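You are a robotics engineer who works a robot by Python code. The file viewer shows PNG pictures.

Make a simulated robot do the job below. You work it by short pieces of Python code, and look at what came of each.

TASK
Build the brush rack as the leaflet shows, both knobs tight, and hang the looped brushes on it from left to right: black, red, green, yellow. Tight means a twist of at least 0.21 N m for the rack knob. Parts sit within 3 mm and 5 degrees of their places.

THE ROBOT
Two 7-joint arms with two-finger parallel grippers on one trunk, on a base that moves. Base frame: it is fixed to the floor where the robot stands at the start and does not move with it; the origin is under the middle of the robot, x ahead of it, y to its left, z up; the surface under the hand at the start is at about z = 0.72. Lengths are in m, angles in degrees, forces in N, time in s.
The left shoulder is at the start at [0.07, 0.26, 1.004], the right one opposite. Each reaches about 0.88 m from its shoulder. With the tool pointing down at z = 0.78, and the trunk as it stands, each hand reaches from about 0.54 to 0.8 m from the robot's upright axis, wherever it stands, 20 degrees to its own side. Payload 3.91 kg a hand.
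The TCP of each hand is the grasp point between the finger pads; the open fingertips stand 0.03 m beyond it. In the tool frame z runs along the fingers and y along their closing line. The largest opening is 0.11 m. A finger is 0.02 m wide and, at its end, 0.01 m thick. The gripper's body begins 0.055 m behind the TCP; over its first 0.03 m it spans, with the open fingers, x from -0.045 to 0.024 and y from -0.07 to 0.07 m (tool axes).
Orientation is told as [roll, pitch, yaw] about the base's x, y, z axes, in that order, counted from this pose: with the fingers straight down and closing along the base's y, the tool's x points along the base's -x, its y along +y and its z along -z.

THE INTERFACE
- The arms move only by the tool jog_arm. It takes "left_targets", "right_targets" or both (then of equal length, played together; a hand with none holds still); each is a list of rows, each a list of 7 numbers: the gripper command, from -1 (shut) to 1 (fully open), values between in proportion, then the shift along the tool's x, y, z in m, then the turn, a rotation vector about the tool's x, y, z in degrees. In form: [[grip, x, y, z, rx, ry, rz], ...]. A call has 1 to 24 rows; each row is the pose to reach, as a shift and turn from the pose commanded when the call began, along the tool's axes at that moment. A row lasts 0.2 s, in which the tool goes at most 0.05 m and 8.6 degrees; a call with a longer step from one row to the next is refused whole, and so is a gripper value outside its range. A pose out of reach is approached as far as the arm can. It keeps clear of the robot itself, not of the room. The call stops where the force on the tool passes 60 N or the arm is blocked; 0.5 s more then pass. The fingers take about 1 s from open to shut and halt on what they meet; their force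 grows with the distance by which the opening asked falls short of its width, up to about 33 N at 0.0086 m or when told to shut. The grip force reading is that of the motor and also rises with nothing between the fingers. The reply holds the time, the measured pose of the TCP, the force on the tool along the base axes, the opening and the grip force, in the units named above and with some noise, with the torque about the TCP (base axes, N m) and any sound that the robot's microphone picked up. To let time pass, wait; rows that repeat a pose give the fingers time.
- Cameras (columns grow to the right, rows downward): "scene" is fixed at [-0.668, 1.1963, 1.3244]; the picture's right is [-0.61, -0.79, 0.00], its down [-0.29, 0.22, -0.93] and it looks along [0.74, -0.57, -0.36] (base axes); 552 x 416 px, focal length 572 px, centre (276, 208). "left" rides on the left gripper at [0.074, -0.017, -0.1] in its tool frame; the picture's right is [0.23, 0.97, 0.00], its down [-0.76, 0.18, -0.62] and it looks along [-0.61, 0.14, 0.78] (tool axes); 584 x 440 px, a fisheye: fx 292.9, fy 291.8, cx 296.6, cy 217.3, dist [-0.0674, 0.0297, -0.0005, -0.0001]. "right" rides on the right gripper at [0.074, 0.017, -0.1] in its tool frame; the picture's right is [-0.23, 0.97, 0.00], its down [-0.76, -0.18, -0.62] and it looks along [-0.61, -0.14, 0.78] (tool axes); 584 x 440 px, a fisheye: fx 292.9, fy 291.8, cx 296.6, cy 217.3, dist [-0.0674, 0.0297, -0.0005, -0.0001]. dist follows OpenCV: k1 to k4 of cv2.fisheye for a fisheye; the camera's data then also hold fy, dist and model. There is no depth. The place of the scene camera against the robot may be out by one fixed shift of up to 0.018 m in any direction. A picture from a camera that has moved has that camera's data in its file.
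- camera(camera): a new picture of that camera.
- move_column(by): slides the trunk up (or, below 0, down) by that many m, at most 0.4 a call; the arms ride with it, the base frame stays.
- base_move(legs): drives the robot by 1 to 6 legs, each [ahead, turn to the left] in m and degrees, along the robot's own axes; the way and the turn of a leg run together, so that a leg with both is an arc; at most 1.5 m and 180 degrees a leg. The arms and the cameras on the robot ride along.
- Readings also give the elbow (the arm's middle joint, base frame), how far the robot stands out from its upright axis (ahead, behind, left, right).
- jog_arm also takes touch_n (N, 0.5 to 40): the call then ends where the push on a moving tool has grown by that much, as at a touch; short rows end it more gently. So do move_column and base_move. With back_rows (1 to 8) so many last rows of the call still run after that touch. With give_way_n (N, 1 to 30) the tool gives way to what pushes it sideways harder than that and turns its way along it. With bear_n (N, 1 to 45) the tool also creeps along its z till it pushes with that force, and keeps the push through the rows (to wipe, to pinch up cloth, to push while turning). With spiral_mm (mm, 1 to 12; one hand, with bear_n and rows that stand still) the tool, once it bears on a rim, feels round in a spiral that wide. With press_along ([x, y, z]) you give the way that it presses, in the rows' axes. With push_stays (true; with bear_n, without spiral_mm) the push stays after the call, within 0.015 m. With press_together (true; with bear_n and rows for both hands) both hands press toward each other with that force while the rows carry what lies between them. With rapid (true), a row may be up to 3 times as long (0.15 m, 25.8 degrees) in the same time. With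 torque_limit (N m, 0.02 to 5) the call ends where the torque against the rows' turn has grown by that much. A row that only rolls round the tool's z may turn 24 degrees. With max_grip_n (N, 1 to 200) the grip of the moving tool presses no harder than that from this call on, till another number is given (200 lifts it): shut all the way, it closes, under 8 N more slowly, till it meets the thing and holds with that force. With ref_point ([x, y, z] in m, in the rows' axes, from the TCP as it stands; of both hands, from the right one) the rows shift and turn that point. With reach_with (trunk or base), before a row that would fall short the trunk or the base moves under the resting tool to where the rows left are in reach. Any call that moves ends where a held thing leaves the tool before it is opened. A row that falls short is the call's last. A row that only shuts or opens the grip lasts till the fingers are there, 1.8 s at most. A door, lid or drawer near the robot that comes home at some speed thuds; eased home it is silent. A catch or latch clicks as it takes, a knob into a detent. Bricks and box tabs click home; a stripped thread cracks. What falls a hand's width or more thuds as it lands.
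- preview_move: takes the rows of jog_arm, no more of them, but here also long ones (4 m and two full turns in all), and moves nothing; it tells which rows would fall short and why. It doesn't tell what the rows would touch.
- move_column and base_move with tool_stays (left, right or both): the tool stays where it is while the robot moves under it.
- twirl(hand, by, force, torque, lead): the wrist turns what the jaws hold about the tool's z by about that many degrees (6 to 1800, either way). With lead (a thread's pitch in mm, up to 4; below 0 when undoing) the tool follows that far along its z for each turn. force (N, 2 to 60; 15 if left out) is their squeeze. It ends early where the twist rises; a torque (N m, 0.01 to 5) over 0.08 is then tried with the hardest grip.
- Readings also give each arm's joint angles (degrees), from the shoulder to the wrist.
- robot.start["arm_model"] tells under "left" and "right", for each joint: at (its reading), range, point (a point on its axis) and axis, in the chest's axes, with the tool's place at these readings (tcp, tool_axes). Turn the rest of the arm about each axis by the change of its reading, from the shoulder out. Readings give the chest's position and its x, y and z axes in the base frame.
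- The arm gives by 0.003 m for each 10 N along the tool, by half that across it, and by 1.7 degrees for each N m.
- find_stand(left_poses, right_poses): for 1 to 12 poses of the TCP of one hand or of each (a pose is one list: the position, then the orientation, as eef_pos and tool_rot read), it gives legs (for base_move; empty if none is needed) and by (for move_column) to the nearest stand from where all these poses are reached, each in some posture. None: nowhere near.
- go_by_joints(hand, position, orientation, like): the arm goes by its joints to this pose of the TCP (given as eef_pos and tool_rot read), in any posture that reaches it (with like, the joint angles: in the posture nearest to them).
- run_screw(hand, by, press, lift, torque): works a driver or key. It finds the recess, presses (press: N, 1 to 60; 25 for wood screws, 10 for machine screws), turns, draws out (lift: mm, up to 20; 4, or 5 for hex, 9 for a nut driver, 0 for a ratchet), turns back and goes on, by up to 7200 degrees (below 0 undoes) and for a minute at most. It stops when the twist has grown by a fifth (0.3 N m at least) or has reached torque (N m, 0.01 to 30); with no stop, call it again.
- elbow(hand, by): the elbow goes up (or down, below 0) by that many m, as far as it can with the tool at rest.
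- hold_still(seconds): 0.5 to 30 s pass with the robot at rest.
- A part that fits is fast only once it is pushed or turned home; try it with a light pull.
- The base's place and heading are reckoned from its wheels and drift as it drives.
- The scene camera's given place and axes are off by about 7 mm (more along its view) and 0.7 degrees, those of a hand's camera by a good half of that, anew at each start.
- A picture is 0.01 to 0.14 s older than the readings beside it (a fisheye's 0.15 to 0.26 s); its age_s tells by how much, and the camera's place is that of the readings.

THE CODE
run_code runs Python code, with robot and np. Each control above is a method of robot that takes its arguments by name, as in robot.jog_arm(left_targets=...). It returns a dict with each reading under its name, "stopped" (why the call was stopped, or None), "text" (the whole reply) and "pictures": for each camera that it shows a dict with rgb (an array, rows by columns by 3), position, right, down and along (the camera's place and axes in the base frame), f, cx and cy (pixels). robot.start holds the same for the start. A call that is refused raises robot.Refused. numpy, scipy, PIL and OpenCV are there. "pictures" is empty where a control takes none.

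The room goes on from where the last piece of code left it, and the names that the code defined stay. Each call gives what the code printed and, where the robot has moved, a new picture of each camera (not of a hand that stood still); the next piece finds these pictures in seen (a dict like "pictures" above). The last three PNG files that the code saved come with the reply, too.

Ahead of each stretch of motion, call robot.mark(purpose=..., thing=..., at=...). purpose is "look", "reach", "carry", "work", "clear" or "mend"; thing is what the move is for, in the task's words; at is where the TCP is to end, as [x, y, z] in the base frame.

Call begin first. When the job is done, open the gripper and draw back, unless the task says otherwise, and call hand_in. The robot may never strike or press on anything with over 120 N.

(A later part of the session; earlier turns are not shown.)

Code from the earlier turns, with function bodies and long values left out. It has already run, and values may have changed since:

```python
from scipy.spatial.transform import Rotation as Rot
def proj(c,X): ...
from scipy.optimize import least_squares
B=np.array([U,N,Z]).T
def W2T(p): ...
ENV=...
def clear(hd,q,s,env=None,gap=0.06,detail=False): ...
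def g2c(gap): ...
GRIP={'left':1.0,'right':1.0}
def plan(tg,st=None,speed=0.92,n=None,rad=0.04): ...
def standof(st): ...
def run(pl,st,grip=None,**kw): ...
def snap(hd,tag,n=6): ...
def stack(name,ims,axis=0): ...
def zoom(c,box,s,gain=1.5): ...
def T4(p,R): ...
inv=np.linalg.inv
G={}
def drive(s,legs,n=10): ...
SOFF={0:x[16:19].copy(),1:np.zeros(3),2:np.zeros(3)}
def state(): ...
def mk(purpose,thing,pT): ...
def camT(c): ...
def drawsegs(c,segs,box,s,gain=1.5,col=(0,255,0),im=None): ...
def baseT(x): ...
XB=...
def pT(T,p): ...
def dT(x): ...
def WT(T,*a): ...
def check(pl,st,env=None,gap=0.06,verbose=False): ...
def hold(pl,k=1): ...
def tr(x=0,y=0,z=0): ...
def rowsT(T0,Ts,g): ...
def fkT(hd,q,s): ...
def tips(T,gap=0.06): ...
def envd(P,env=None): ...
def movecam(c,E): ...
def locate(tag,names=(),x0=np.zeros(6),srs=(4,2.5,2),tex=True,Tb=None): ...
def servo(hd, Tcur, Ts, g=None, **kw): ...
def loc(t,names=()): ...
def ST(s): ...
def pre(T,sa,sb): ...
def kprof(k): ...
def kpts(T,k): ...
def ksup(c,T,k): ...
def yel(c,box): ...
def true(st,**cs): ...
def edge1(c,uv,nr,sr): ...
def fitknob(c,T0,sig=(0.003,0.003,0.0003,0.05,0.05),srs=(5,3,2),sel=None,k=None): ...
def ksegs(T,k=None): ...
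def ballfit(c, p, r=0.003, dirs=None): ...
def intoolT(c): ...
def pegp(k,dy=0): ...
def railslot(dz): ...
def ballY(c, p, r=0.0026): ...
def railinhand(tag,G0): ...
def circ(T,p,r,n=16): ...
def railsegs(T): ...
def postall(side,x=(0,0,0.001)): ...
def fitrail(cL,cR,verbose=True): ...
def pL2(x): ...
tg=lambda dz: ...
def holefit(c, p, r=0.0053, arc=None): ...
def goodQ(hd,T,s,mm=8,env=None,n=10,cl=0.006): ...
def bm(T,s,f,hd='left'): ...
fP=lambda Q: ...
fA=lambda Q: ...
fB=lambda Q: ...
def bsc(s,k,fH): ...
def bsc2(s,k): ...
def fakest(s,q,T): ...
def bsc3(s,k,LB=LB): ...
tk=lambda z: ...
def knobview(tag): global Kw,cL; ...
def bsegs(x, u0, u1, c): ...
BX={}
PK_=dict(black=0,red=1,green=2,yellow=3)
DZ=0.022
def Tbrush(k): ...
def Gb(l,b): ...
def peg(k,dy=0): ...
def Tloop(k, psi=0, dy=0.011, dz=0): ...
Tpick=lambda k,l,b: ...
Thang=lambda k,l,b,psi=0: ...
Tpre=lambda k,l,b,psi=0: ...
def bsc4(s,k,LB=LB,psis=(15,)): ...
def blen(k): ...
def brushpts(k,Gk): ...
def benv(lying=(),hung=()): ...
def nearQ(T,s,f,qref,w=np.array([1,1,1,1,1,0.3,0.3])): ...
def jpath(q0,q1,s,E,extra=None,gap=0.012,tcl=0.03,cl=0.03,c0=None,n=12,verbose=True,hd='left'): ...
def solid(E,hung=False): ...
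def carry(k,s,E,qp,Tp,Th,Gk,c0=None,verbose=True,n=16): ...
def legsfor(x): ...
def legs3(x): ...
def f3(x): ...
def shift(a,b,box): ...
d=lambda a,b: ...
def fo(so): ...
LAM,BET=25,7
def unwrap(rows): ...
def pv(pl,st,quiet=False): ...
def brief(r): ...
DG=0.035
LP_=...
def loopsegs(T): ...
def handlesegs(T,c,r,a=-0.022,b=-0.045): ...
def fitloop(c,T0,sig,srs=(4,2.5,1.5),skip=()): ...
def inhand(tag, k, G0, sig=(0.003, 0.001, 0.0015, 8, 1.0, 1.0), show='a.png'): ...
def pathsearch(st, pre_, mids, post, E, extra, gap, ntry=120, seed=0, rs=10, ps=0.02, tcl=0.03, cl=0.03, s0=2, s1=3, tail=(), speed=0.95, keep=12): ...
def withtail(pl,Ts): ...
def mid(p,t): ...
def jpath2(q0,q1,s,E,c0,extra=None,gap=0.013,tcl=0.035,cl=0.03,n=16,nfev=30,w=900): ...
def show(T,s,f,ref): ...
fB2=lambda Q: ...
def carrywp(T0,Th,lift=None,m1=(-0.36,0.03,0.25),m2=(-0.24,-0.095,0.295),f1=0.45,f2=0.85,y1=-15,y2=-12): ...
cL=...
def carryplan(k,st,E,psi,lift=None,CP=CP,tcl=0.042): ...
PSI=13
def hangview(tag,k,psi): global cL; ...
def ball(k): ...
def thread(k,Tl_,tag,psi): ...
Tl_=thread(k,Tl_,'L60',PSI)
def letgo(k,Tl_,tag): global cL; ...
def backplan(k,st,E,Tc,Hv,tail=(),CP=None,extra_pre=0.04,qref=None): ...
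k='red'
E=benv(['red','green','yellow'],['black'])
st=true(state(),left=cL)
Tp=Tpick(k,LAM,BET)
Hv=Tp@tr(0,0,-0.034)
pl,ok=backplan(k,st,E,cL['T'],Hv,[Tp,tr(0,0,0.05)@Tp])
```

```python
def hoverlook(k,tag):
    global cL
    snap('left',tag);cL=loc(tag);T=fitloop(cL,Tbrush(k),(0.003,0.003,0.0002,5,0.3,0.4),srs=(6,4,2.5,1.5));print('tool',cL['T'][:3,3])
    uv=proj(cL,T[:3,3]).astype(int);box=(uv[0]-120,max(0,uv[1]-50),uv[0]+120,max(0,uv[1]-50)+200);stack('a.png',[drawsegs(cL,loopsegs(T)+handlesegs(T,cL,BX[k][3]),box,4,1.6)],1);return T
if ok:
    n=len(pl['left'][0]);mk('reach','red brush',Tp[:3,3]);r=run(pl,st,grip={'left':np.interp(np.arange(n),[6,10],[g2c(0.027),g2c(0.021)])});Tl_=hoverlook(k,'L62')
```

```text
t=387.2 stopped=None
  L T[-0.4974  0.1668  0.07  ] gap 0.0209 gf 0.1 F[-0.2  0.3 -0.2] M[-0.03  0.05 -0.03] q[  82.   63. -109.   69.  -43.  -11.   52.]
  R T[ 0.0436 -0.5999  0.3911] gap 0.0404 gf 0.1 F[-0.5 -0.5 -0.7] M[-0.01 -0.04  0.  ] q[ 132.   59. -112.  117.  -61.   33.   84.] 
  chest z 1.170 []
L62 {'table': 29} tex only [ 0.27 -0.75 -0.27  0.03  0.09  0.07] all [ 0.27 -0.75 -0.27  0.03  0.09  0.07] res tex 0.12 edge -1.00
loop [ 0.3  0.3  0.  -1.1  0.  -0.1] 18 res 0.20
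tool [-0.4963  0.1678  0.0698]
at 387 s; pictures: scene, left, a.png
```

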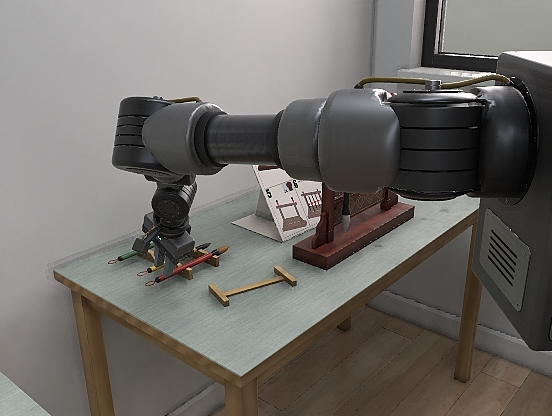

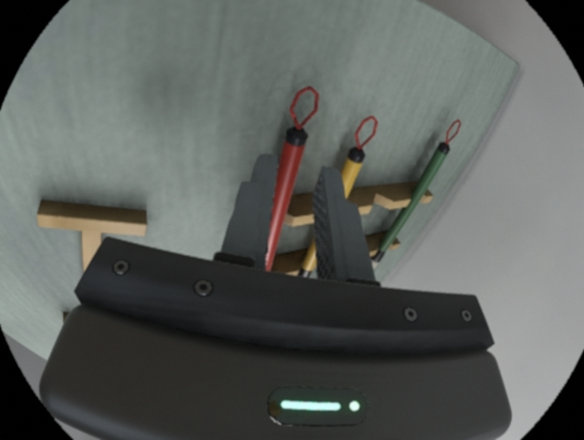

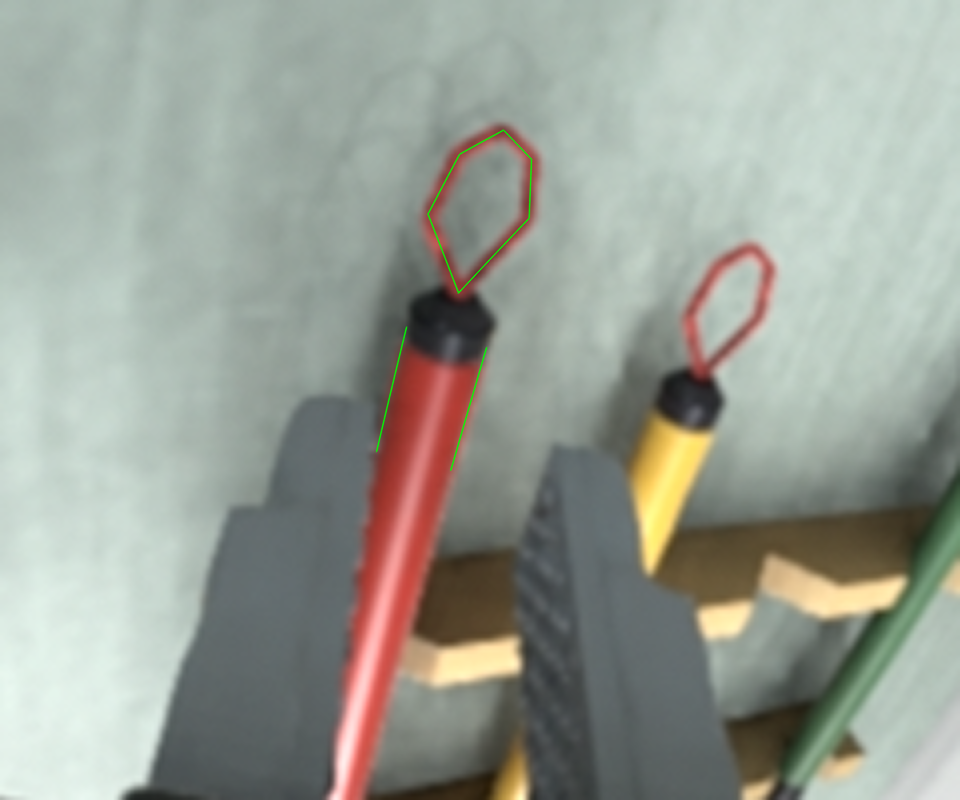

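```python
def pickbrush(k,Tl_,t1,t2,lam=LAM,bet=BET):
    global cL
    Tb_=Tbrush(k);Tb_[:2,3]=Tl_[:2,3];Tp=Tb_@Gb(lam,bet);Tc=cL['T'];Ts=[Tp@tr(0,0,-d) for d in(0.026,0.018,0.011,0.005,0.001,0,0)]
    t_=robot.preview_move(left_targets=rowsT(Tc,Ts,GRIP['left']))['text'];print(t_)
    if t_.strip()!='every row is in reach':return False
    mk('reach',k+' brush',Tp[:3,3]);r=servo('left',Tc,Ts,touch_n=3)
    snap('left',t1);cL=loc(t1);T=fitloop(cL,Tbrush(k),(0.002,0.002,0.0003,3,0.3,0.5));gp=pT(inv(cL['T'])@T,(-DG,0,0));print('grip point in tool',(gp*1e3).round(1))
    if r['stopped'] or abs(gp[1])>0.003 or abs(gp[0])>0.005 or not 0.0195<gp[2]<0.025:return False
    v=[0,float(gp[1])*0.8,float(np.clip(gp[2]-DZ,-0.001,0.0015)),0,0,0];gh=g2c(2*BX[k][3]-0.006)
    r=robot.jog_arm(left_targets=[[g2c(2*BX[k][3]+0.006),*v],[gh,*v]]);GRIP['left']=gh;brief(r)
    snap('left',t2);cL=loc(t2);T=fitloop(cL,Tbrush(k),(0.002,0.002,0.0005,8,0.3,0.5));G[k]=inhand(t2,k,inv(T)@cL['T'],sig=(0.001,0.0005,0.0005,3,0.3,0.3));return True
got=pickbrush(k,Tl_,'L63','L64')
if got:
    st=true(state(),left=cL);E=benv(['green','yellow'],['black']);PSI=10;pl,ok=carryplan(k,st,E,PSI,lift=tr(0,-0.004,0.045)@cL['T'],CP=[[88,90,-115,112,-35,-32,22],[90,45,-125,140,3,-95,-32]],tcl=0.034)
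    print([W2T(p).round(2).tolist() for p in pl['left'][0][::2]])
```

```text
every row is in reach
t=389.1 stopped=None
  L T[-0.4897  0.1768  0.0402] gap 0.0209 gf 0.1 F[-0.9  0.1  0.4] M[-0.03 -0.03  0.02] q[  77.   59. -109.   61.  -40.   -8.   51.]
  R T[ 0.0437 -0.5999  0.391 ] gap 0.0404 gf 0.0 F[-0.3  0.3 -0.1] M[-0.02  0.01  0.  ] q[ 132.   59. -112.  117.  -61.   33.   84.] 
  chest z 1.170 []
L63 {'table': 20} tex only [-0.33 -1.37  0.37 -0.04  0.01  0.21] all [-0.33 -1.37  0.37 -0.04  0.01  0.21] res tex 0.15 edge -1.00
loop [ 0.9  0.4  0.1  0.2  0.1 -0.1] 18 res 0.19
grip point in tool [ 2.1  1.3 21.5]
t=390.0 stopped=None
  L T[-0.4895  0.1762  0.0408] gap 0.0121 gf 20.3 F[-0.6 -0.1  1.3] M[ 0.02 -0.02 -0.07] q[  77.   59. -109.   60.  -40.   -7.   51.]
  R T[ 0.0437 -0.5998  0.391 ] gap 0.0404 gf 0.1 F[-0.2  0.2  0.5] M[-0.   -0.01  0.01] q[ 132.   59. -112.  117.  -61.   33.   84.] 
  chest z 1.170 []
L64 {'table': 20} tex only [-0.92 -1.93  2.4  -0.04  0.06  0.28] all [-0.92 -1.93  2.4  -0.04  0.06  0.28] res tex 0.21 edge -1.00
loop [1.2 1.5 0.1 0.4 0.1 0.1] 18 res 0.19
loop [ 0.1  0.1  0.1  0.2  0.1 -0. ] 18 res 0.04
  grip point [ 1.4 -0.3 20.9] loop [36.1 -0.3 16.8]
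  cost 10.7 arm 0.073 tips 0.032 [[89.0, 80.0, -110.0, 117.0, -34.0, -42.0, 21.0], [83.0, 49.0, -122.0, 146.0, 5.0, -94.0, -32.0]]
left rows 21 min margin 22 max step 9 clear 0.047 pegs/13 row 19 bad [] end q [  94.   17. -119.   86.  -28.  -75.  -35.]
  tips 0.013 pegs row 19
[0.015, 0.043, 0.049, 0.054, 0.052, 0.046, 0.037, 0.034, 0.052, 0.053, 0.05, 0.048, 0.048, 0.045, 0.039, 0.041, 0.048, 0.042, 0.025, 0.013, 0.013]
preview: every row is in reach
[[-0.49, 0.18, 0.06], [-0.47, 0.15, 0.09], [-0.44, 0.12, 0.11], [-0.4, 0.07, 0.12], [-0.35, 0.02, 0.15], [-0.3, -0.04, 0.17], [-0.25, -0.08, 0.2], [-0.2, -0.11, 0.22], [-0.12, -0.11, 0.25], [-0.06, -0.08, 0.28], [-0.05, -0.07, 0.27]]
at 390 s; pictures: scene, left, a.png
```

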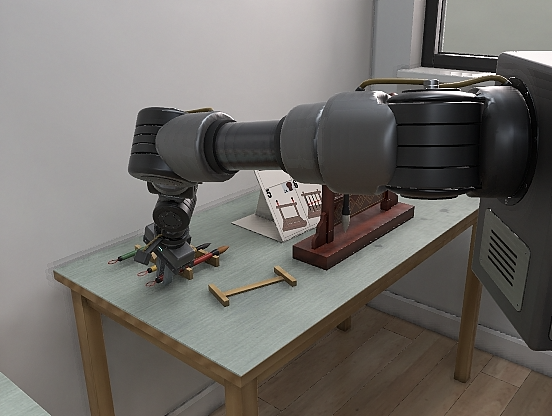

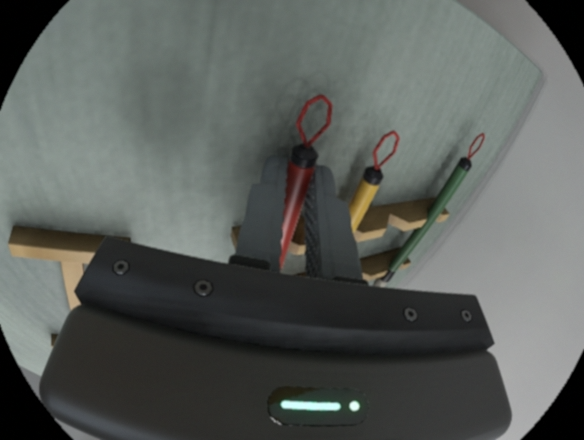

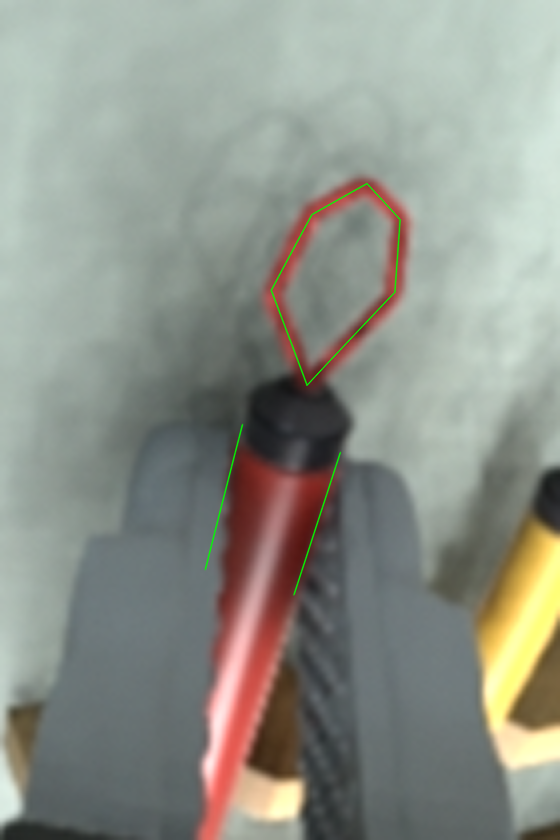

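```python
if ok:
    mk('carry','red brush',(Tloop(k,PSI,0.011,-0.008)@G[k])[:3,3]);r=run(pl,st);Tl_=hangview('L65',k,PSI)
    print('ball in picture',proj(cL,ball(k)).round(1))
```

```text
t=394.7 stopped=None
  L T[-0.0462 -0.068   0.2732] gap 0.0121 gf 19.5 F[ 0.2  0.5 -0.2] M[ 0.02 -0.    0.03] q[  95.   16. -120.   86.  -33.  -74.  -28.]
  R T[ 0.0438 -0.6     0.391 ] gap 0.0404 gf 0.1 F[ 0.  -0.4 -0.1] M[-0.04 -0.    0.03] q[ 132.   59. -112.  117.  -61.   32.   84.] 
  chest z 1.171 []
L65 {'leaf': 97, 'table': 117} tex only [-3.95  1.04 -1.51  0.04  0.07  0.24] all [-3.95  1.04 -1.51  0.04  0.07  0.24] res tex 0.10 edge -1.00
loop [ 0.2  0.1  0.6  0.1  0.2 -0.2] 18 res 0.31
  grip point [ 1.5 -0.1 20.2] loop [36.3 -0.2 16.2]
loop minus ball [  3.9 -18.    3.6] brush axis [0.001 0.005 1.   ]
ball in picture [285.  105.8]
at 395 s; pictures: scene, left, a.png
```

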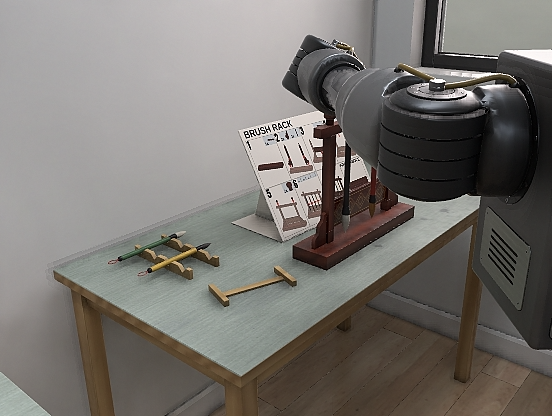

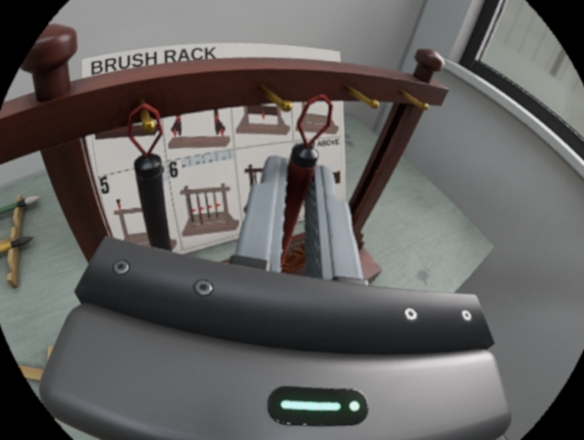

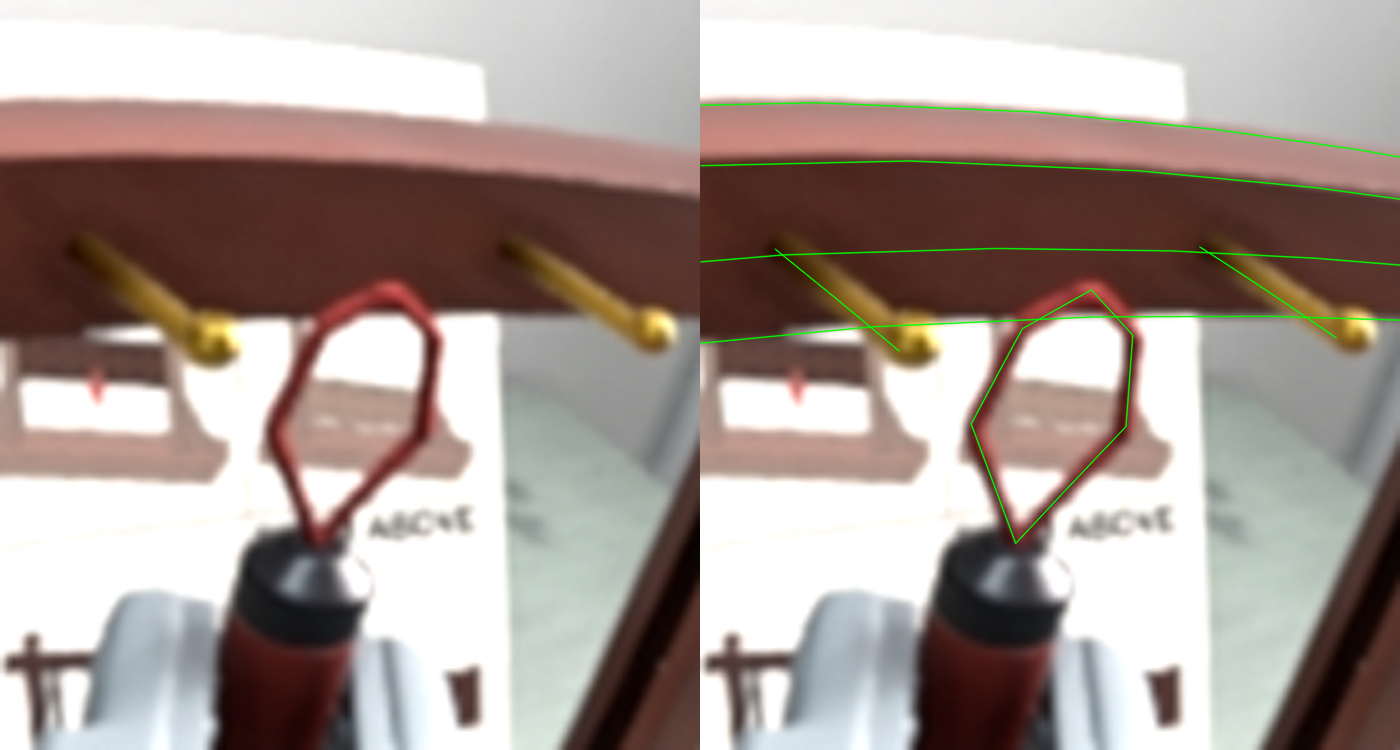

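```python
def ball(k):return pT(railslot(0.0008),pegp(PK_[k]))+[0.0004+0.0003*PK_[k],-0.0006,0.0013]
mk('carry','red brush',(Tloop(k,PSI,0.011,-0.008)@G[k])[:3,3]);Tl_=thread(k,Tl_,'L66',PSI)
```

```text
start dy -0.0174 lateral [-3.4  0.  -2.8]
every row is in reach
t=396.6 stopped=None
  L T[-0.0499 -0.0387  0.2694] gap 0.0121 gf 19.8 F[-0.3 -0.1  0.3] M[-0.02 -0.01 -0.02] q[  98.   16. -127.   83.  -28.  -70.  -28.]
  R T[ 0.0439 -0.5999  0.3909] gap 0.0404 gf 0.1 F[0.2 0.3 0.6] M[-0.   -0.02 -0.01] q[ 132.   59. -112.  117.  -61.   32.   84.] 
  chest z 1.171 []
L66 {'leaf': 54, 'table': 4} tex only [-3.79  2.34 -2.91  0.05  0.05  0.17] all [-3.79  2.34 -2.91  0.05  0.05  0.17] res tex 0.12 edge -1.00
loop [-0.6 -0.1 -0.1  3.  -0.5  0. ] 18 res 0.22
  grip point [ 1.  -0.2 20.7] loop [35.7 -0.1 16.4]
loop minus ball [ 0.2 11.3  0.4] brush axis [ 0.005 -0.009  1.   ]
loop minus true ball [-0.5 11.9 -0.9]
at 397 s; pictures: scene, left, a.png
```

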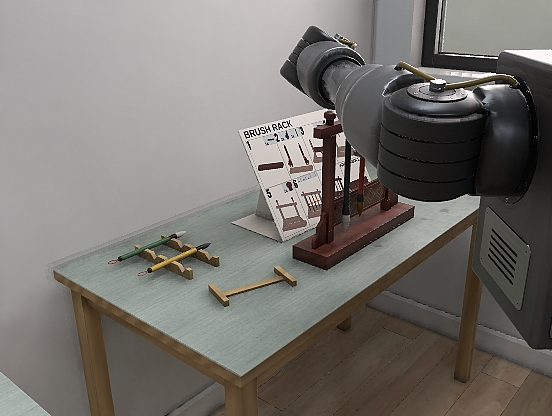

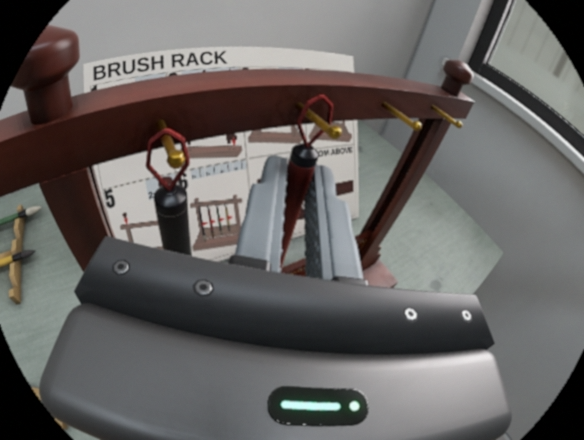

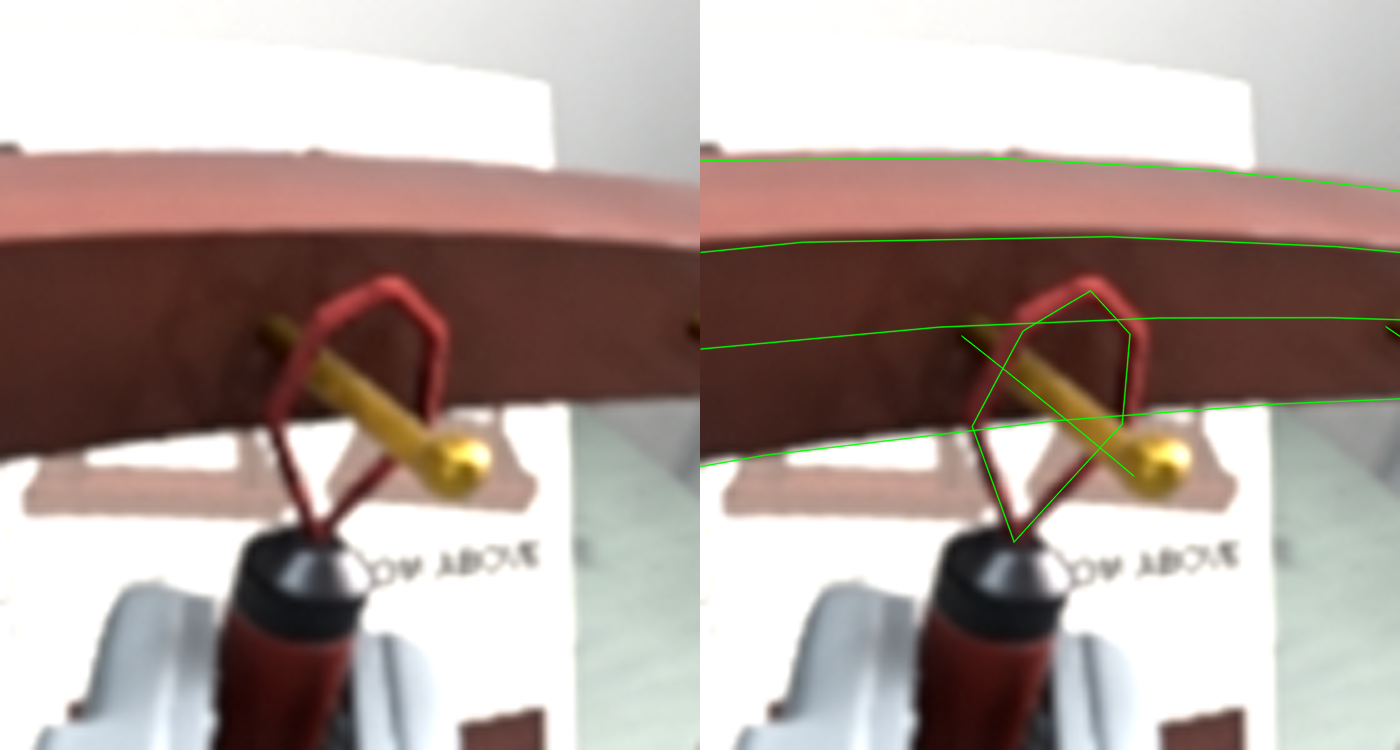

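```python
letgo(k,Tl_,'L67')
k='green';E=benv(['green','yellow'],['black','red']);st=true(state(),left=cL);sH=standof(st);LEGF=[(0.16,13)];sF=drive(sH,LEGF)[-1]
Tp=Tpick(k,LAM,BET);Hv=tr(0,0,0.012)@Tp@tr(0,0,-0.045);print(np.round(sF,3),show(Tp,sF,fP,-35));Hpre=pre(Hv,sH,sF);print(Hpre[:3,3])
pl,ok=backplan(k,st,E,cL['T'],Hpre,qref=np.array([85,45,-118,45,-38,10,45.]));qe=check(pl,st,env=E)['left']
for s_ in drive(sH,LEGF,5):print('%.3f %s'%envd(tips(fkT('left',qe,s_),0.022),E),'%.3f %s/%d'%clear('left',qe,s_,E,0.022),'%.3f %s/%d'%clear('right',st['right']['q'],s_,E))
```

```text
lower [ 0.5  0.  -6.8]
every row is in reach
t=398.2 stopped=None
  L T[-0.0492 -0.0372  0.2619] gap 0.0269 gf 0.0 F[ 0.6  0.1 -0.1] M[-0.02  0.02 -0.02] q[  97.   16. -128.   82.  -27.  -70.  -28.]
  R T[ 0.0438 -0.6     0.391 ] gap 0.0404 gf 0.0 F[ 0.2 -0.   0. ] M[0.   0.01 0.04] q[ 132.   59. -112.  117.  -61.   32.   84.] 
  chest z 1.171 []
L67 {'leaf': 32, 'table': 84} tex only [-4.56  1.68 -1.04  0.12  0.11  0.22] all [-4.56  1.68 -1.04  0.12  0.11  0.22] res tex 0.12 edge -1.00
[ -0.39   -0.579 -35.268   1.171] m27 J2  38 J4  31 J5 -35 J6   14
[-0.3883  0.1891  0.0922]
  cost 22.6 arm 0.033 tips 0.021 [[55.0, 22.0, -63.0, 76.0, -82.0, 21.0, 29.0], [61.0, 116.0, -75.0, 175.0, 8.0, -89.0, 17.0]]
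left rows 24 min margin 22 max step 16 clear 0.035 hblack/27 row 0 bad [] end q [ 73.  49. -80.  45. -54. -11.  24.]
[0.009, 0.024, 0.027, 0.035, 0.048, 0.057, 0.067, 0.077, 0.078, 0.071, 0.071, 0.076, 0.072, 0.066, 0.086, 0.117, 0.126, 0.111, 0.088, 0.063, 0.053, 0.047, 0.032, 0.032]
[[-0.06, -0.05, 0.27], [-0.06, -0.1, 0.2], [-0.09, -0.13, 0.14], [-0.13, -0.14, 0.11], [-0.22, -0.1, 0.13], [-0.33, -0.02, 0.17], [-0.4, 0.09, 0.14], [-0.39, 0.18, 0.11]]
preview: every row is in reach
left rows 24 min margin 22 max step 16 clear 0.026 hblack/27 row 0 bad [] end q [ 73.  49. -80.  45. -54. -11.  24.]
0.033 brest 0.089 brest/27 0.292 chest/2
0.030 byellow 0.088 byellow/27 0.292 chest/2
0.033 brest 0.085 byellow/27 0.292 chest/2
0.036 brest 0.085 byellow/27 0.292 chest/2
0.037 bgreen 0.089 byellow/27 0.292 chest/2
at 398 s; pictures: scene, left, a.png
```

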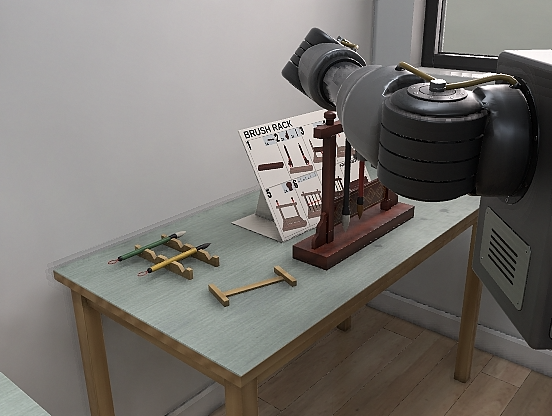

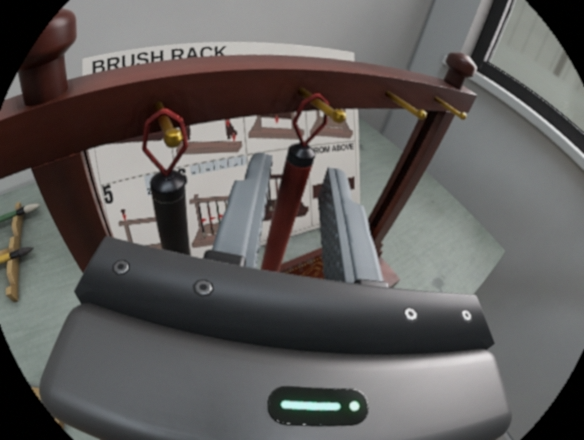

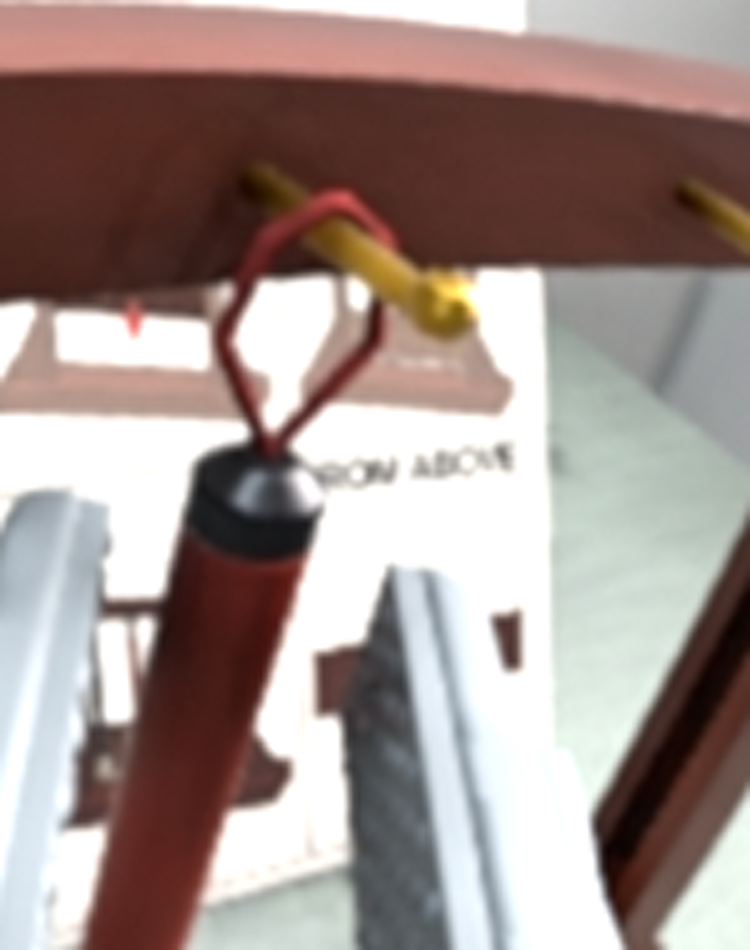

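```python
pl,ok=backplan(k,st,E,cL['T'],Hpre,qref=np.array([85,45,-118,45,-38,10,45.]),CP=[[88,48,-122,140,0,-92,-35],[92,75,-118,110,-33,-35,22]]);qe=check(pl,st,env=E)['left']
```

```text
cost 12.6 arm 0.048 tips 0.005 [[102.0, 52.0, -155.0, 155.0, 27.0, -87.0, -15.0], [91.0, 63.0, -109.0, 103.0, -42.0, -48.0, 35.0]]
left rows 20 min margin 12 max step 9 clear 0.034 hblack/27 row 0 bad [] end q [  87.   47. -119.   51.  -41.    4.   46.]
[0.009, 0.01, 0.022, 0.044, 0.06, 0.074, 0.082, 0.089, 0.083, 0.072, 0.078, 0.098, 0.09, 0.085, 0.071, 0.063, 0.06, 0.047, 0.032, 0.032]
[[-0.06, -0.05, 0.27], [-0.16, -0.09, 0.23], [-0.24, -0.09, 0.2], [-0.28, -0.03, 0.17], [-0.33, 0.08, 0.14], [-0.38, 0.15, 0.12], [-0.39, 0.19, 0.09]]
preview: every row is in reach
left rows 20 min margin 12 max step 9 clear 0.026 hblack/27 row 0 bad [] end q [  87.   47. -119.   51.  -41.    4.   46.]
at 398 s; pictures: scene
```

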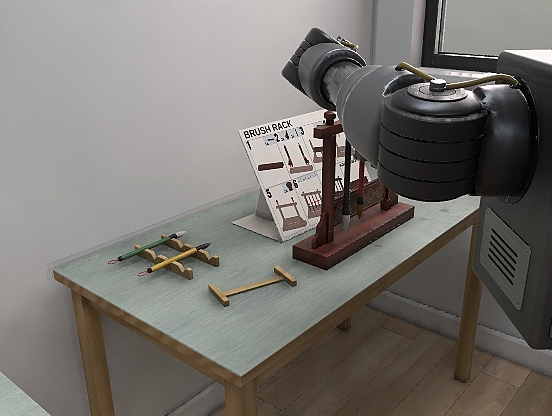

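```python
def backplan(k,st,E,Tc,Hv,tail=(),CP=None,qref=None):
    s=standof(st);T0=Tc@tr(0,0,-0.025);Tr_=tr(0,-0.024,0)@Tc@tr(0,0,-0.055);qr=nearQ(Tr_,s,fB2,st['left']['q']);Hb=Hv@tr(0,0,-0.03);qb=nearQ(Hb,s,fP,np.array([85,58,-110,65,-45,-8,45.]) if qref is None else qref)
    Q,Ts,cp=jpath2(qr,qb,s,solid(E),CP,None,gap=0.027,n=20,tcl=0.035,nfev=30)
    pl,_=plan({'left':[WT(T0,0.02),WT(Tr_,0.03)]+[WT(T,0.03) for T in Ts[1:]]+[WT(Hv)]},st,speed=0.95);pl=hold(pl);check(pl,st,gap=0.027,env=E)
    print([round(float(envd(tips(T4(W2T(p),B.T@R_),0.027),E)[0]),3) for p,R_ in zip(*pl['left'])])
    print([W2T(p).round(2).tolist() for p in pl['left'][0][::3]])
    return pl,pv(withtail(pl,tail) if len(tail) else pl,st)
pl,ok=backplan(k,st,E,cL['T'],Hpre,qref=np.array([85,45,-118,45,-38,10,45.]),CP=[[92,48,-128,142,0,-92,-30],[92,70,-115,108,-36,-40,28]])
tc_=[envd(tips(T4(W2T(p),B.T@R_),0.027),E)[0] for p,R_ in zip(*pl['left'])]
if ok and min(tc_[1:])>0.02 and len(tc_)<=23:
    n=len(tc_);mk('reach','green brush',Tp[:3,3]);r=run(pl,st,grip={'left':np.interp(np.arange(n),[6,10],[g2c(0.027),g2c(0.021)])})
    st2=state();cl=[envd(tips(fkT('left',st2['left']['q'],s_),0.022),E)[0] for s_ in drive(standof(st2),LEGF,5)];print(np.round(cl,3))
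    if r['stopped'] is None and min(cl)>0.02:
        r=robot.base_move(legs=[list(l) for l in LEGF]);STAND_ID=7;SOFF[7]=SOFF[6].copy();brief(r);Tl_=hoverlook(k,'L68')
```

```text
cost 11.6 arm 0.075 tips 0.035 [[84.0, 53.0, -129.0, 141.0, 13.0, -78.0, -23.0], [92.0, 65.0, -113.0, 112.0, -41.0, -46.0, 36.0]]
left rows 21 min margin 20 max step 10 clear 0.034 hblack/27 row 0 bad [] end q [  86.   48. -115.   51.  -42.    3.   43.]
[0.009, 0.029, 0.041, 0.048, 0.067, 0.073, 0.082, 0.084, 0.08, 0.071, 0.062, 0.072, 0.078, 0.072, 0.068, 0.069, 0.059, 0.058, 0.047, 0.032, 0.032]
[[-0.06, -0.05, 0.27], [-0.13, -0.11, 0.23], [-0.21, -0.1, 0.19], [-0.27, -0.06, 0.16], [-0.32, 0.03, 0.13], [-0.36, 0.12, 0.12], [-0.39, 0.18, 0.11]]
preview: every row is in reach
t=402.6 stopped=None
  L T[-0.3927  0.1908  0.0892] gap 0.0205 gf 0.0 F[-0.1  0.2  0.3] M[-0.01 -0.01 -0.01] q[  82.   48. -109.   49.  -44.    2.   40.]
  R T[ 0.044  -0.5995  0.3909] gap 0.0404 gf 0.1 F[ 0.1  0.2 -0.5] M[ 0.03 -0.01 -0.01] q[ 131.   59. -113.  117.  -60.   32.   84.] 
  chest z 1.176 []
[0.03  0.027 0.03  0.033 0.034]
t=404.6 stopped=None
  L T[-0.4879  0.3116  0.0904] gap 0.0205 gf 0.0 F[ 0.2 -0.1  0.5] M[ 0.    0.   -0.01] q[  82.   48. -109.   50.  -44.    1.   40.]
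  R T[ 0.1162 -0.3579  0.3914] gap 0.0404 gf 0.0 F[-0.1 -0.4 -0.2] M[ 0.    0.01 -0.03] q[ 131.   59. -113.  117.  -60.   32.   84.] 
  chest z 1.178 []
L68 {'table': 12} tex only [0. 0. 0. 0. 0. 0.] all [0. 0. 0. 0. 0. 0.] res tex 0.71 edge -1.00
loop [-1.1  1.   0.  -2.9  0.1 -0. ] 18 res 0.26
tool [-0.4871  0.3118  0.0909]
at 405 s; pictures: scene, right, left, a.png
```

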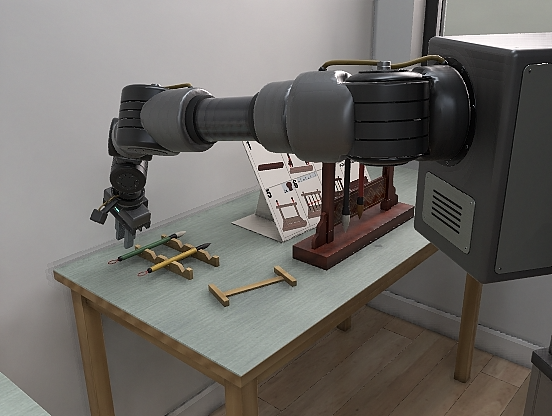

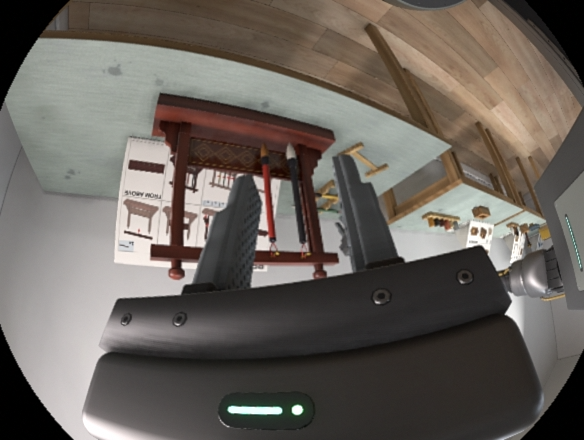

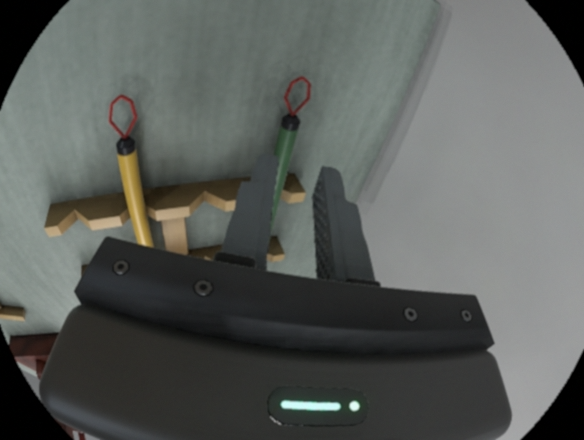

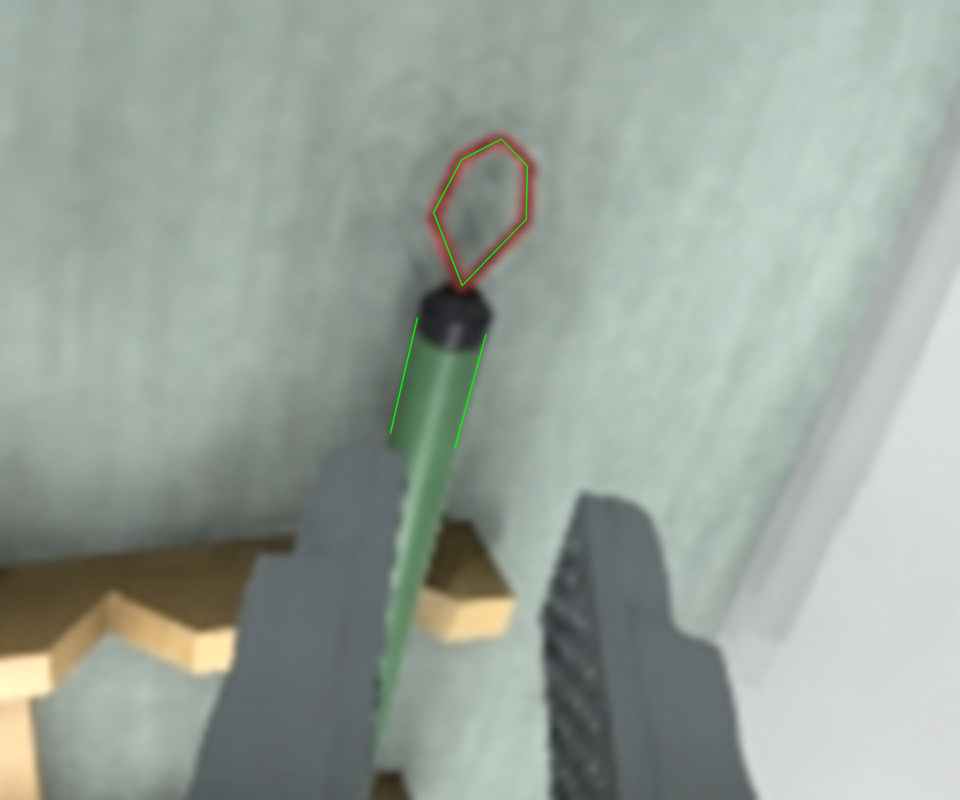

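```python
c55=locate('L55');TBR={kk:fitloop(c55,Tbrush(kk),(0.002,0.002,0.0001,1,0.2,0.3)) for kk in('green','yellow')}
def locloops(tag,keys):
    c=camT(tag);Pv=T4(c['position'],np.eye(3));f=lambda x:Pv@dT(x)@inv(Pv);X=[];UV=[]
    for kk in keys:
        T=fitloop(c,TBR[kk],(0.004,0.004,0.001,2,0.3,0.5),srs=(7,4,2.5,1.5));X+=[pT(TBR[kk],p) for p in LP_[:6]];UV+=[proj(c,pT(T,p)) for p in LP_[:6]]
    X=np.array(X);UV=np.array(UV);sig=np.array([0.004,0.004,0.002,0.2,0.2,0.25]);res=lambda x:(proj(c,X@f(x)[:3,:3].T+f(x)[:3,3])-UV).ravel()
    x=least_squares(lambda x:np.r_[res(x)/0.6,x/sig],np.zeros(6),x_scale=sig).x;print(tag,'by loops',(x*[1e3,1e3,1e3,1,1,1]).round(2),'res %.2f'%np.abs(res(x)).mean());return movecam(c,inv(f(x)))
_loc=loc
def loc(t,names=()):return locloops(t,LK) if LK else _loc(t,names)
LK=('green','yellow');cL=loc('L68');print(cL['T'][:3,3]);Tl_=TBR[k]
got=pickbrush(k,Tl_,'L69','L70');LK=()
```

```text
L55 {'table': 26} tex only [ 0.71  0.76  1.71  0.1   0.09 -0.1 ] all [ 0.71  0.76  1.71  0.1   0.09 -0.1 ] res tex 0.16 edge -1.00
loop [-0.2 -0.   0.  -0.4  0.  -0. ] 18 res 0.22
loop [ 0.2 -0.2  0.   0.2  0.  -0.1] 18 res 0.04
loop [-0.4  1.6  1.1 -1.3  0.1 -0. ] 18 res 0.23
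loop [-0.9  3.4  1.6  0.7  0.1 -0. ] 18 res 0.23
L68 by loops [-0.35 -3.16  3.82 -0.07 -0.01  0.28] res 0.16
[-0.4865  0.3147  0.0871]
every row is in reach
t=407.4 stopped=None
  L T[-0.4811  0.3274  0.0414] gap 0.0205 gf 0.0 F[-0.7  0.5  0. ] M[-0.01  0.02  0.  ] q[  75.   40. -110.   32.  -39.    9.   37.]
  R T[ 0.1156 -0.357   0.3902] gap 0.0404 gf 0.1 F[-0.8  0.6  0. ] M[-0.02  0.04  0.02] q[ 131.   59. -113.  117.  -60.   32.   84.] 
  chest z 1.176 []
loop [1.4 1.  0.4 0.8 0.1 0. ] 18 res 0.09
loop [ 1.   0.1  0.9 -0.1  0.1  0. ] 18 res 0.06
L69 by loops [-0.7  -0.52 -0.22 -0.16 -0.04  0.31] res 0.14
loop [-0.1  0.1  0.1  0.5  0.1 -0.2] 18 res 0.24
grip point in tool [-0.3  1.2 24.1]
t=408.5 stopped=None
  L T[-0.4797  0.3279  0.0416] gap 0.0109 gf 20.0 F[-0.6  0.4 -0.3] M[ 0.03 -0.01 -0.02] q[  75.   39. -110.   30.  -39.   10.   37.]
  R T[ 0.1156 -0.3571  0.3902] gap 0.0404 gf 0.1 F[-0.  -0.1 -0.1] M[ 0.01  0.01 -0.03] q[ 131.   59. -113.  117.  -60.   32.   84.] 
  chest z 1.176 []
loop [-0.4 -0.5  0.3  0.5  0.1  0. ] 18 res 0.12
loop [-0.4 -1.4  1.  -0.5  0.1 -0.2] 18 res 0.21
L70 by loops [ 0.89  0.93 -0.23 -0.11 -0.05  0.19] res 0.13
loop [-0.   0.2  0.3 -0.7  0.1 -0.1] 18 res 0.16
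loop [ 0.1  0.   0.1  0.5  0.1 -0. ] 18 res 0.17
  grip point [-0.9 -0.2 23.9] loop [33.8 -0.1 19.6]
at 409 s; pictures: scene, left, a.png
```

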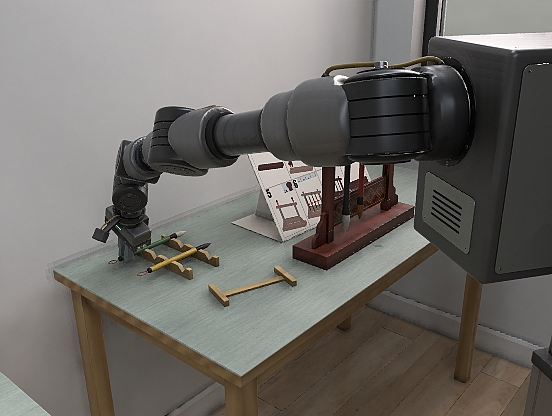

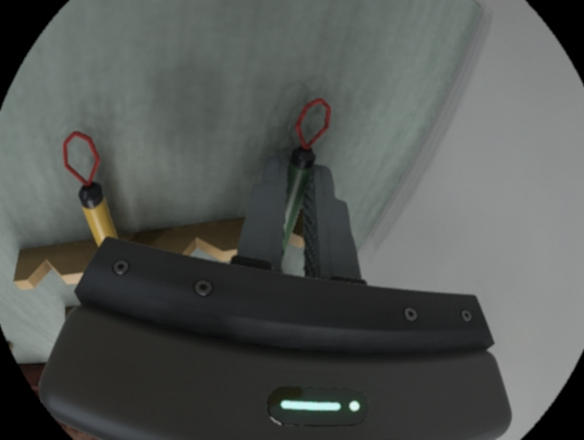

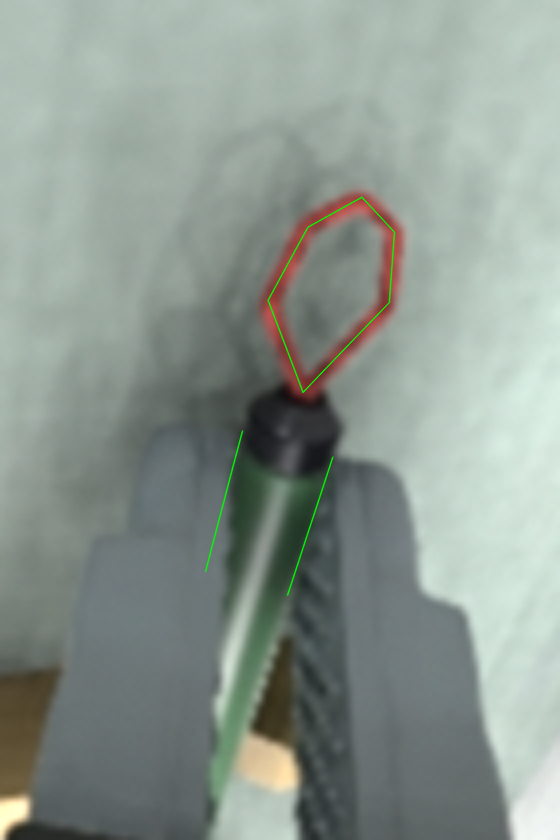

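```python
st=true(state(),left=cL)
pl,_=plan({'left':[WT(tr(0,0,0.025)@cL['T'],0.02),WT(tr(0,-0.01,0.085)@cL['T'])]},st,n=4)
ok=pv(pl,st)
print({k_:(np.round(v[0],3).tolist(),np.round(v[1],3).tolist()) for k_,v in ENV.items()})
bp=np.array(brushpts(k,G[k]))
Tend=tr(0,-0.01,0.085)@cL['T']
P=bp@Tend[:3,:3].T+Tend[:3,3]
print(P.round(3))
print(standof(st))
```

```text
preview: every row is in reach
{'table': ([-0.03, 0.143, -0.03], [0.63, 0.3, 0.03]), 'wall': ([0.0, 0.555, 0.3], [2.0, 0.1, 1.5]), 'leaf': ([0.056, 0.189, 0.132], [0.214, 0.153, 0.002]), 'leafb': ([0.059, 0.249, 0.11], [0.214, 0.02, 0.11]), 'base': ([-0.003, 0.002, 0.016], [0.205, 0.05, 0.016]), 'leaffoot': ([0.057, 0.214, 0.0], [0.214, 0.1, 0.004]), 'brushes': ([-0.42, 0.265, 0.02], [0.13, 0.105, 0.02]), 'rwall': ([0.82, 0.0, 0.3], [0.1, 2.0, 1.5]), 'brL': ([-0.173, 0.003, 0.073], [0.022, 0.005, 0.04]), 'postR': ([0.133, 0.0, 0.18], [0.011, 0.011, 0.147]), 'postL': ([-0.139, 0.003, 0.18], [0.011, 0.011, 0.147]), 'brR': ([0.167, 0.0, 0.073], [0.022, 0.005, 0.04]), 'panel': ([-0.003, 0.002, 0.099], [0.128, 0.004, 0.035]), 'rail': ([-0.003, 0.002, 0.304], [0.181, 0.011, 0.01]), 'pegs': ([-0.003, -0.023, 0.304], [0.095, 0.014, 0.003]), 'knobL': ([-0.138, 0.004, 0.331], [0.014, 0.014, 0.016]), 'rest': ([-0.373, 0.03, 0.008], [0.075, 0.045, 0.008]), 'knobR': ([0.133, 0.0, 0.331], [0.014, 0.014, 0.016])}
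[[-0.524  0.328  0.105]
 [-0.506  0.328  0.105]
 [-0.488  0.328  0.105]
 [-0.47   0.327  0.105]
 [-0.452  0.327  0.105]
 [-0.434  0.327  0.105]
 [-0.416  0.326  0.106]
 [-0.398  0.326  0.106]
 [-0.38   0.326  0.106]
 [-0.362  0.325  0.106]
 [-0.344  0.325  0.106]
 [-0.326  0.325  0.106]
 [-0.308  0.325  0.106]
 [-0.29   0.324  0.106]]
(np.float64(-0.38802990355088934), np.float64(-0.5750335423617752), np.float64(-35.16797196572869), np.float64(1.1763))
at 409 s; pictures: scene
```

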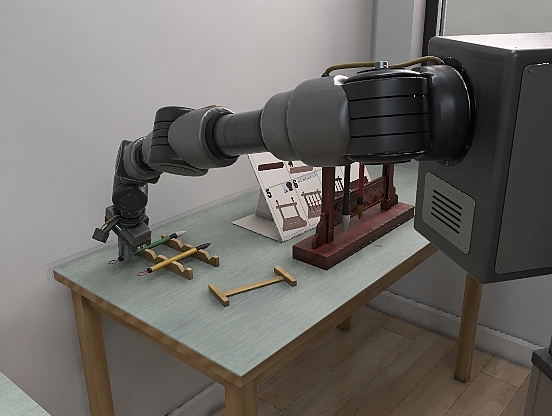

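```python
s=standof(st);E=benv(['yellow'],['black','red'])
def moved(P,s0,s1):
    a=np.radians(s1[2]-s0[2]);Q=np.array([[np.cos(a),-np.sin(a)],[np.sin(a),np.cos(a)]]);P=P.copy();P[:,:2]=(P[:,:2]-[s0[0],s0[1]])@Q.T+[s1[0],s1[1]];return P
for s1 in drive(s,[[-0.16,-13]],5):
    P1=moved(P,s,s1);print(np.round(s1,3),P1[-1].round(3),P1[0].round(3),envd(P1,E))
```

```text
[ -0.407  -0.601 -37.768   1.176] [-0.268  0.293  0.106] [-0.502  0.308  0.105] (np.float64(0.0813904669063401), 'brest')
[ -0.427  -0.626 -40.368   1.176] [-0.248  0.261  0.106] [-0.481  0.286  0.105] (np.float64(0.0811240072235132), 'byellow')
[ -0.448  -0.65  -42.968   1.176] [-0.229  0.228  0.106] [-0.46   0.264  0.105] (np.float64(0.07421536545193028), 'leafb')
[ -0.471  -0.672 -45.568   1.176] [-0.212  0.194  0.106] [-0.441  0.24   0.105] (np.float64(0.0539082665301592), 'leaf')
[ -0.494  -0.694 -48.168   1.176] [-0.196  0.16   0.106] [-0.423  0.216  0.105] (np.float64(0.04207318242350783), 'leaf')
at 409 s; pictures: none, as the robot has not moved
```

```python
Tend=tr(-0.015,-0.015,0.085)@cL['T']
pl,_=plan({'left':[WT(tr(0,0,0.025)@cL['T'],0.02),WT(Tend)]},st,n=4)
if pv(pl,st):
    mk('carry','green brush',Tend[:3,3]);r=run(pl,st)
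    snap('left','L71');cL=loc('L71');G[k]=inhand('L71',k,G[k],sig=(0.002,0.0005,0.001,5,1,0.5))
```

```text
preview: every row is in reach
t=409.7 stopped=None
  L T[-0.4956  0.314   0.1272] gap 0.0109 gf 19.9 F[-0.7 -0.2  0. ] M[0.02 0.01 0.02] q[  86.   51. -106.   53.  -49.   -0.   38.]
  R T[ 0.1158 -0.3568  0.39  ] gap 0.0404 gf 0.2 F[-0.4 -0.6 -0.3] M[ 0.02 -0.01  0.02] q[ 131.   59. -113.  117.  -60.   32.   84.] 
  chest z 1.176 []
L71 {'table': 11} tex only [0. 0. 0. 0. 0. 0.] all [0. 0. 0. 0. 0. 0.] res tex 1.29 edge -1.00
loop [ 0.2  0.2  0.4  0.6  0.6 -0.1] 18 res 0.16
  grip point [-0.8 -0.1 23. ] loop [34.  -0.1 19.1]
at 410 s; pictures: scene, left, a.png
```

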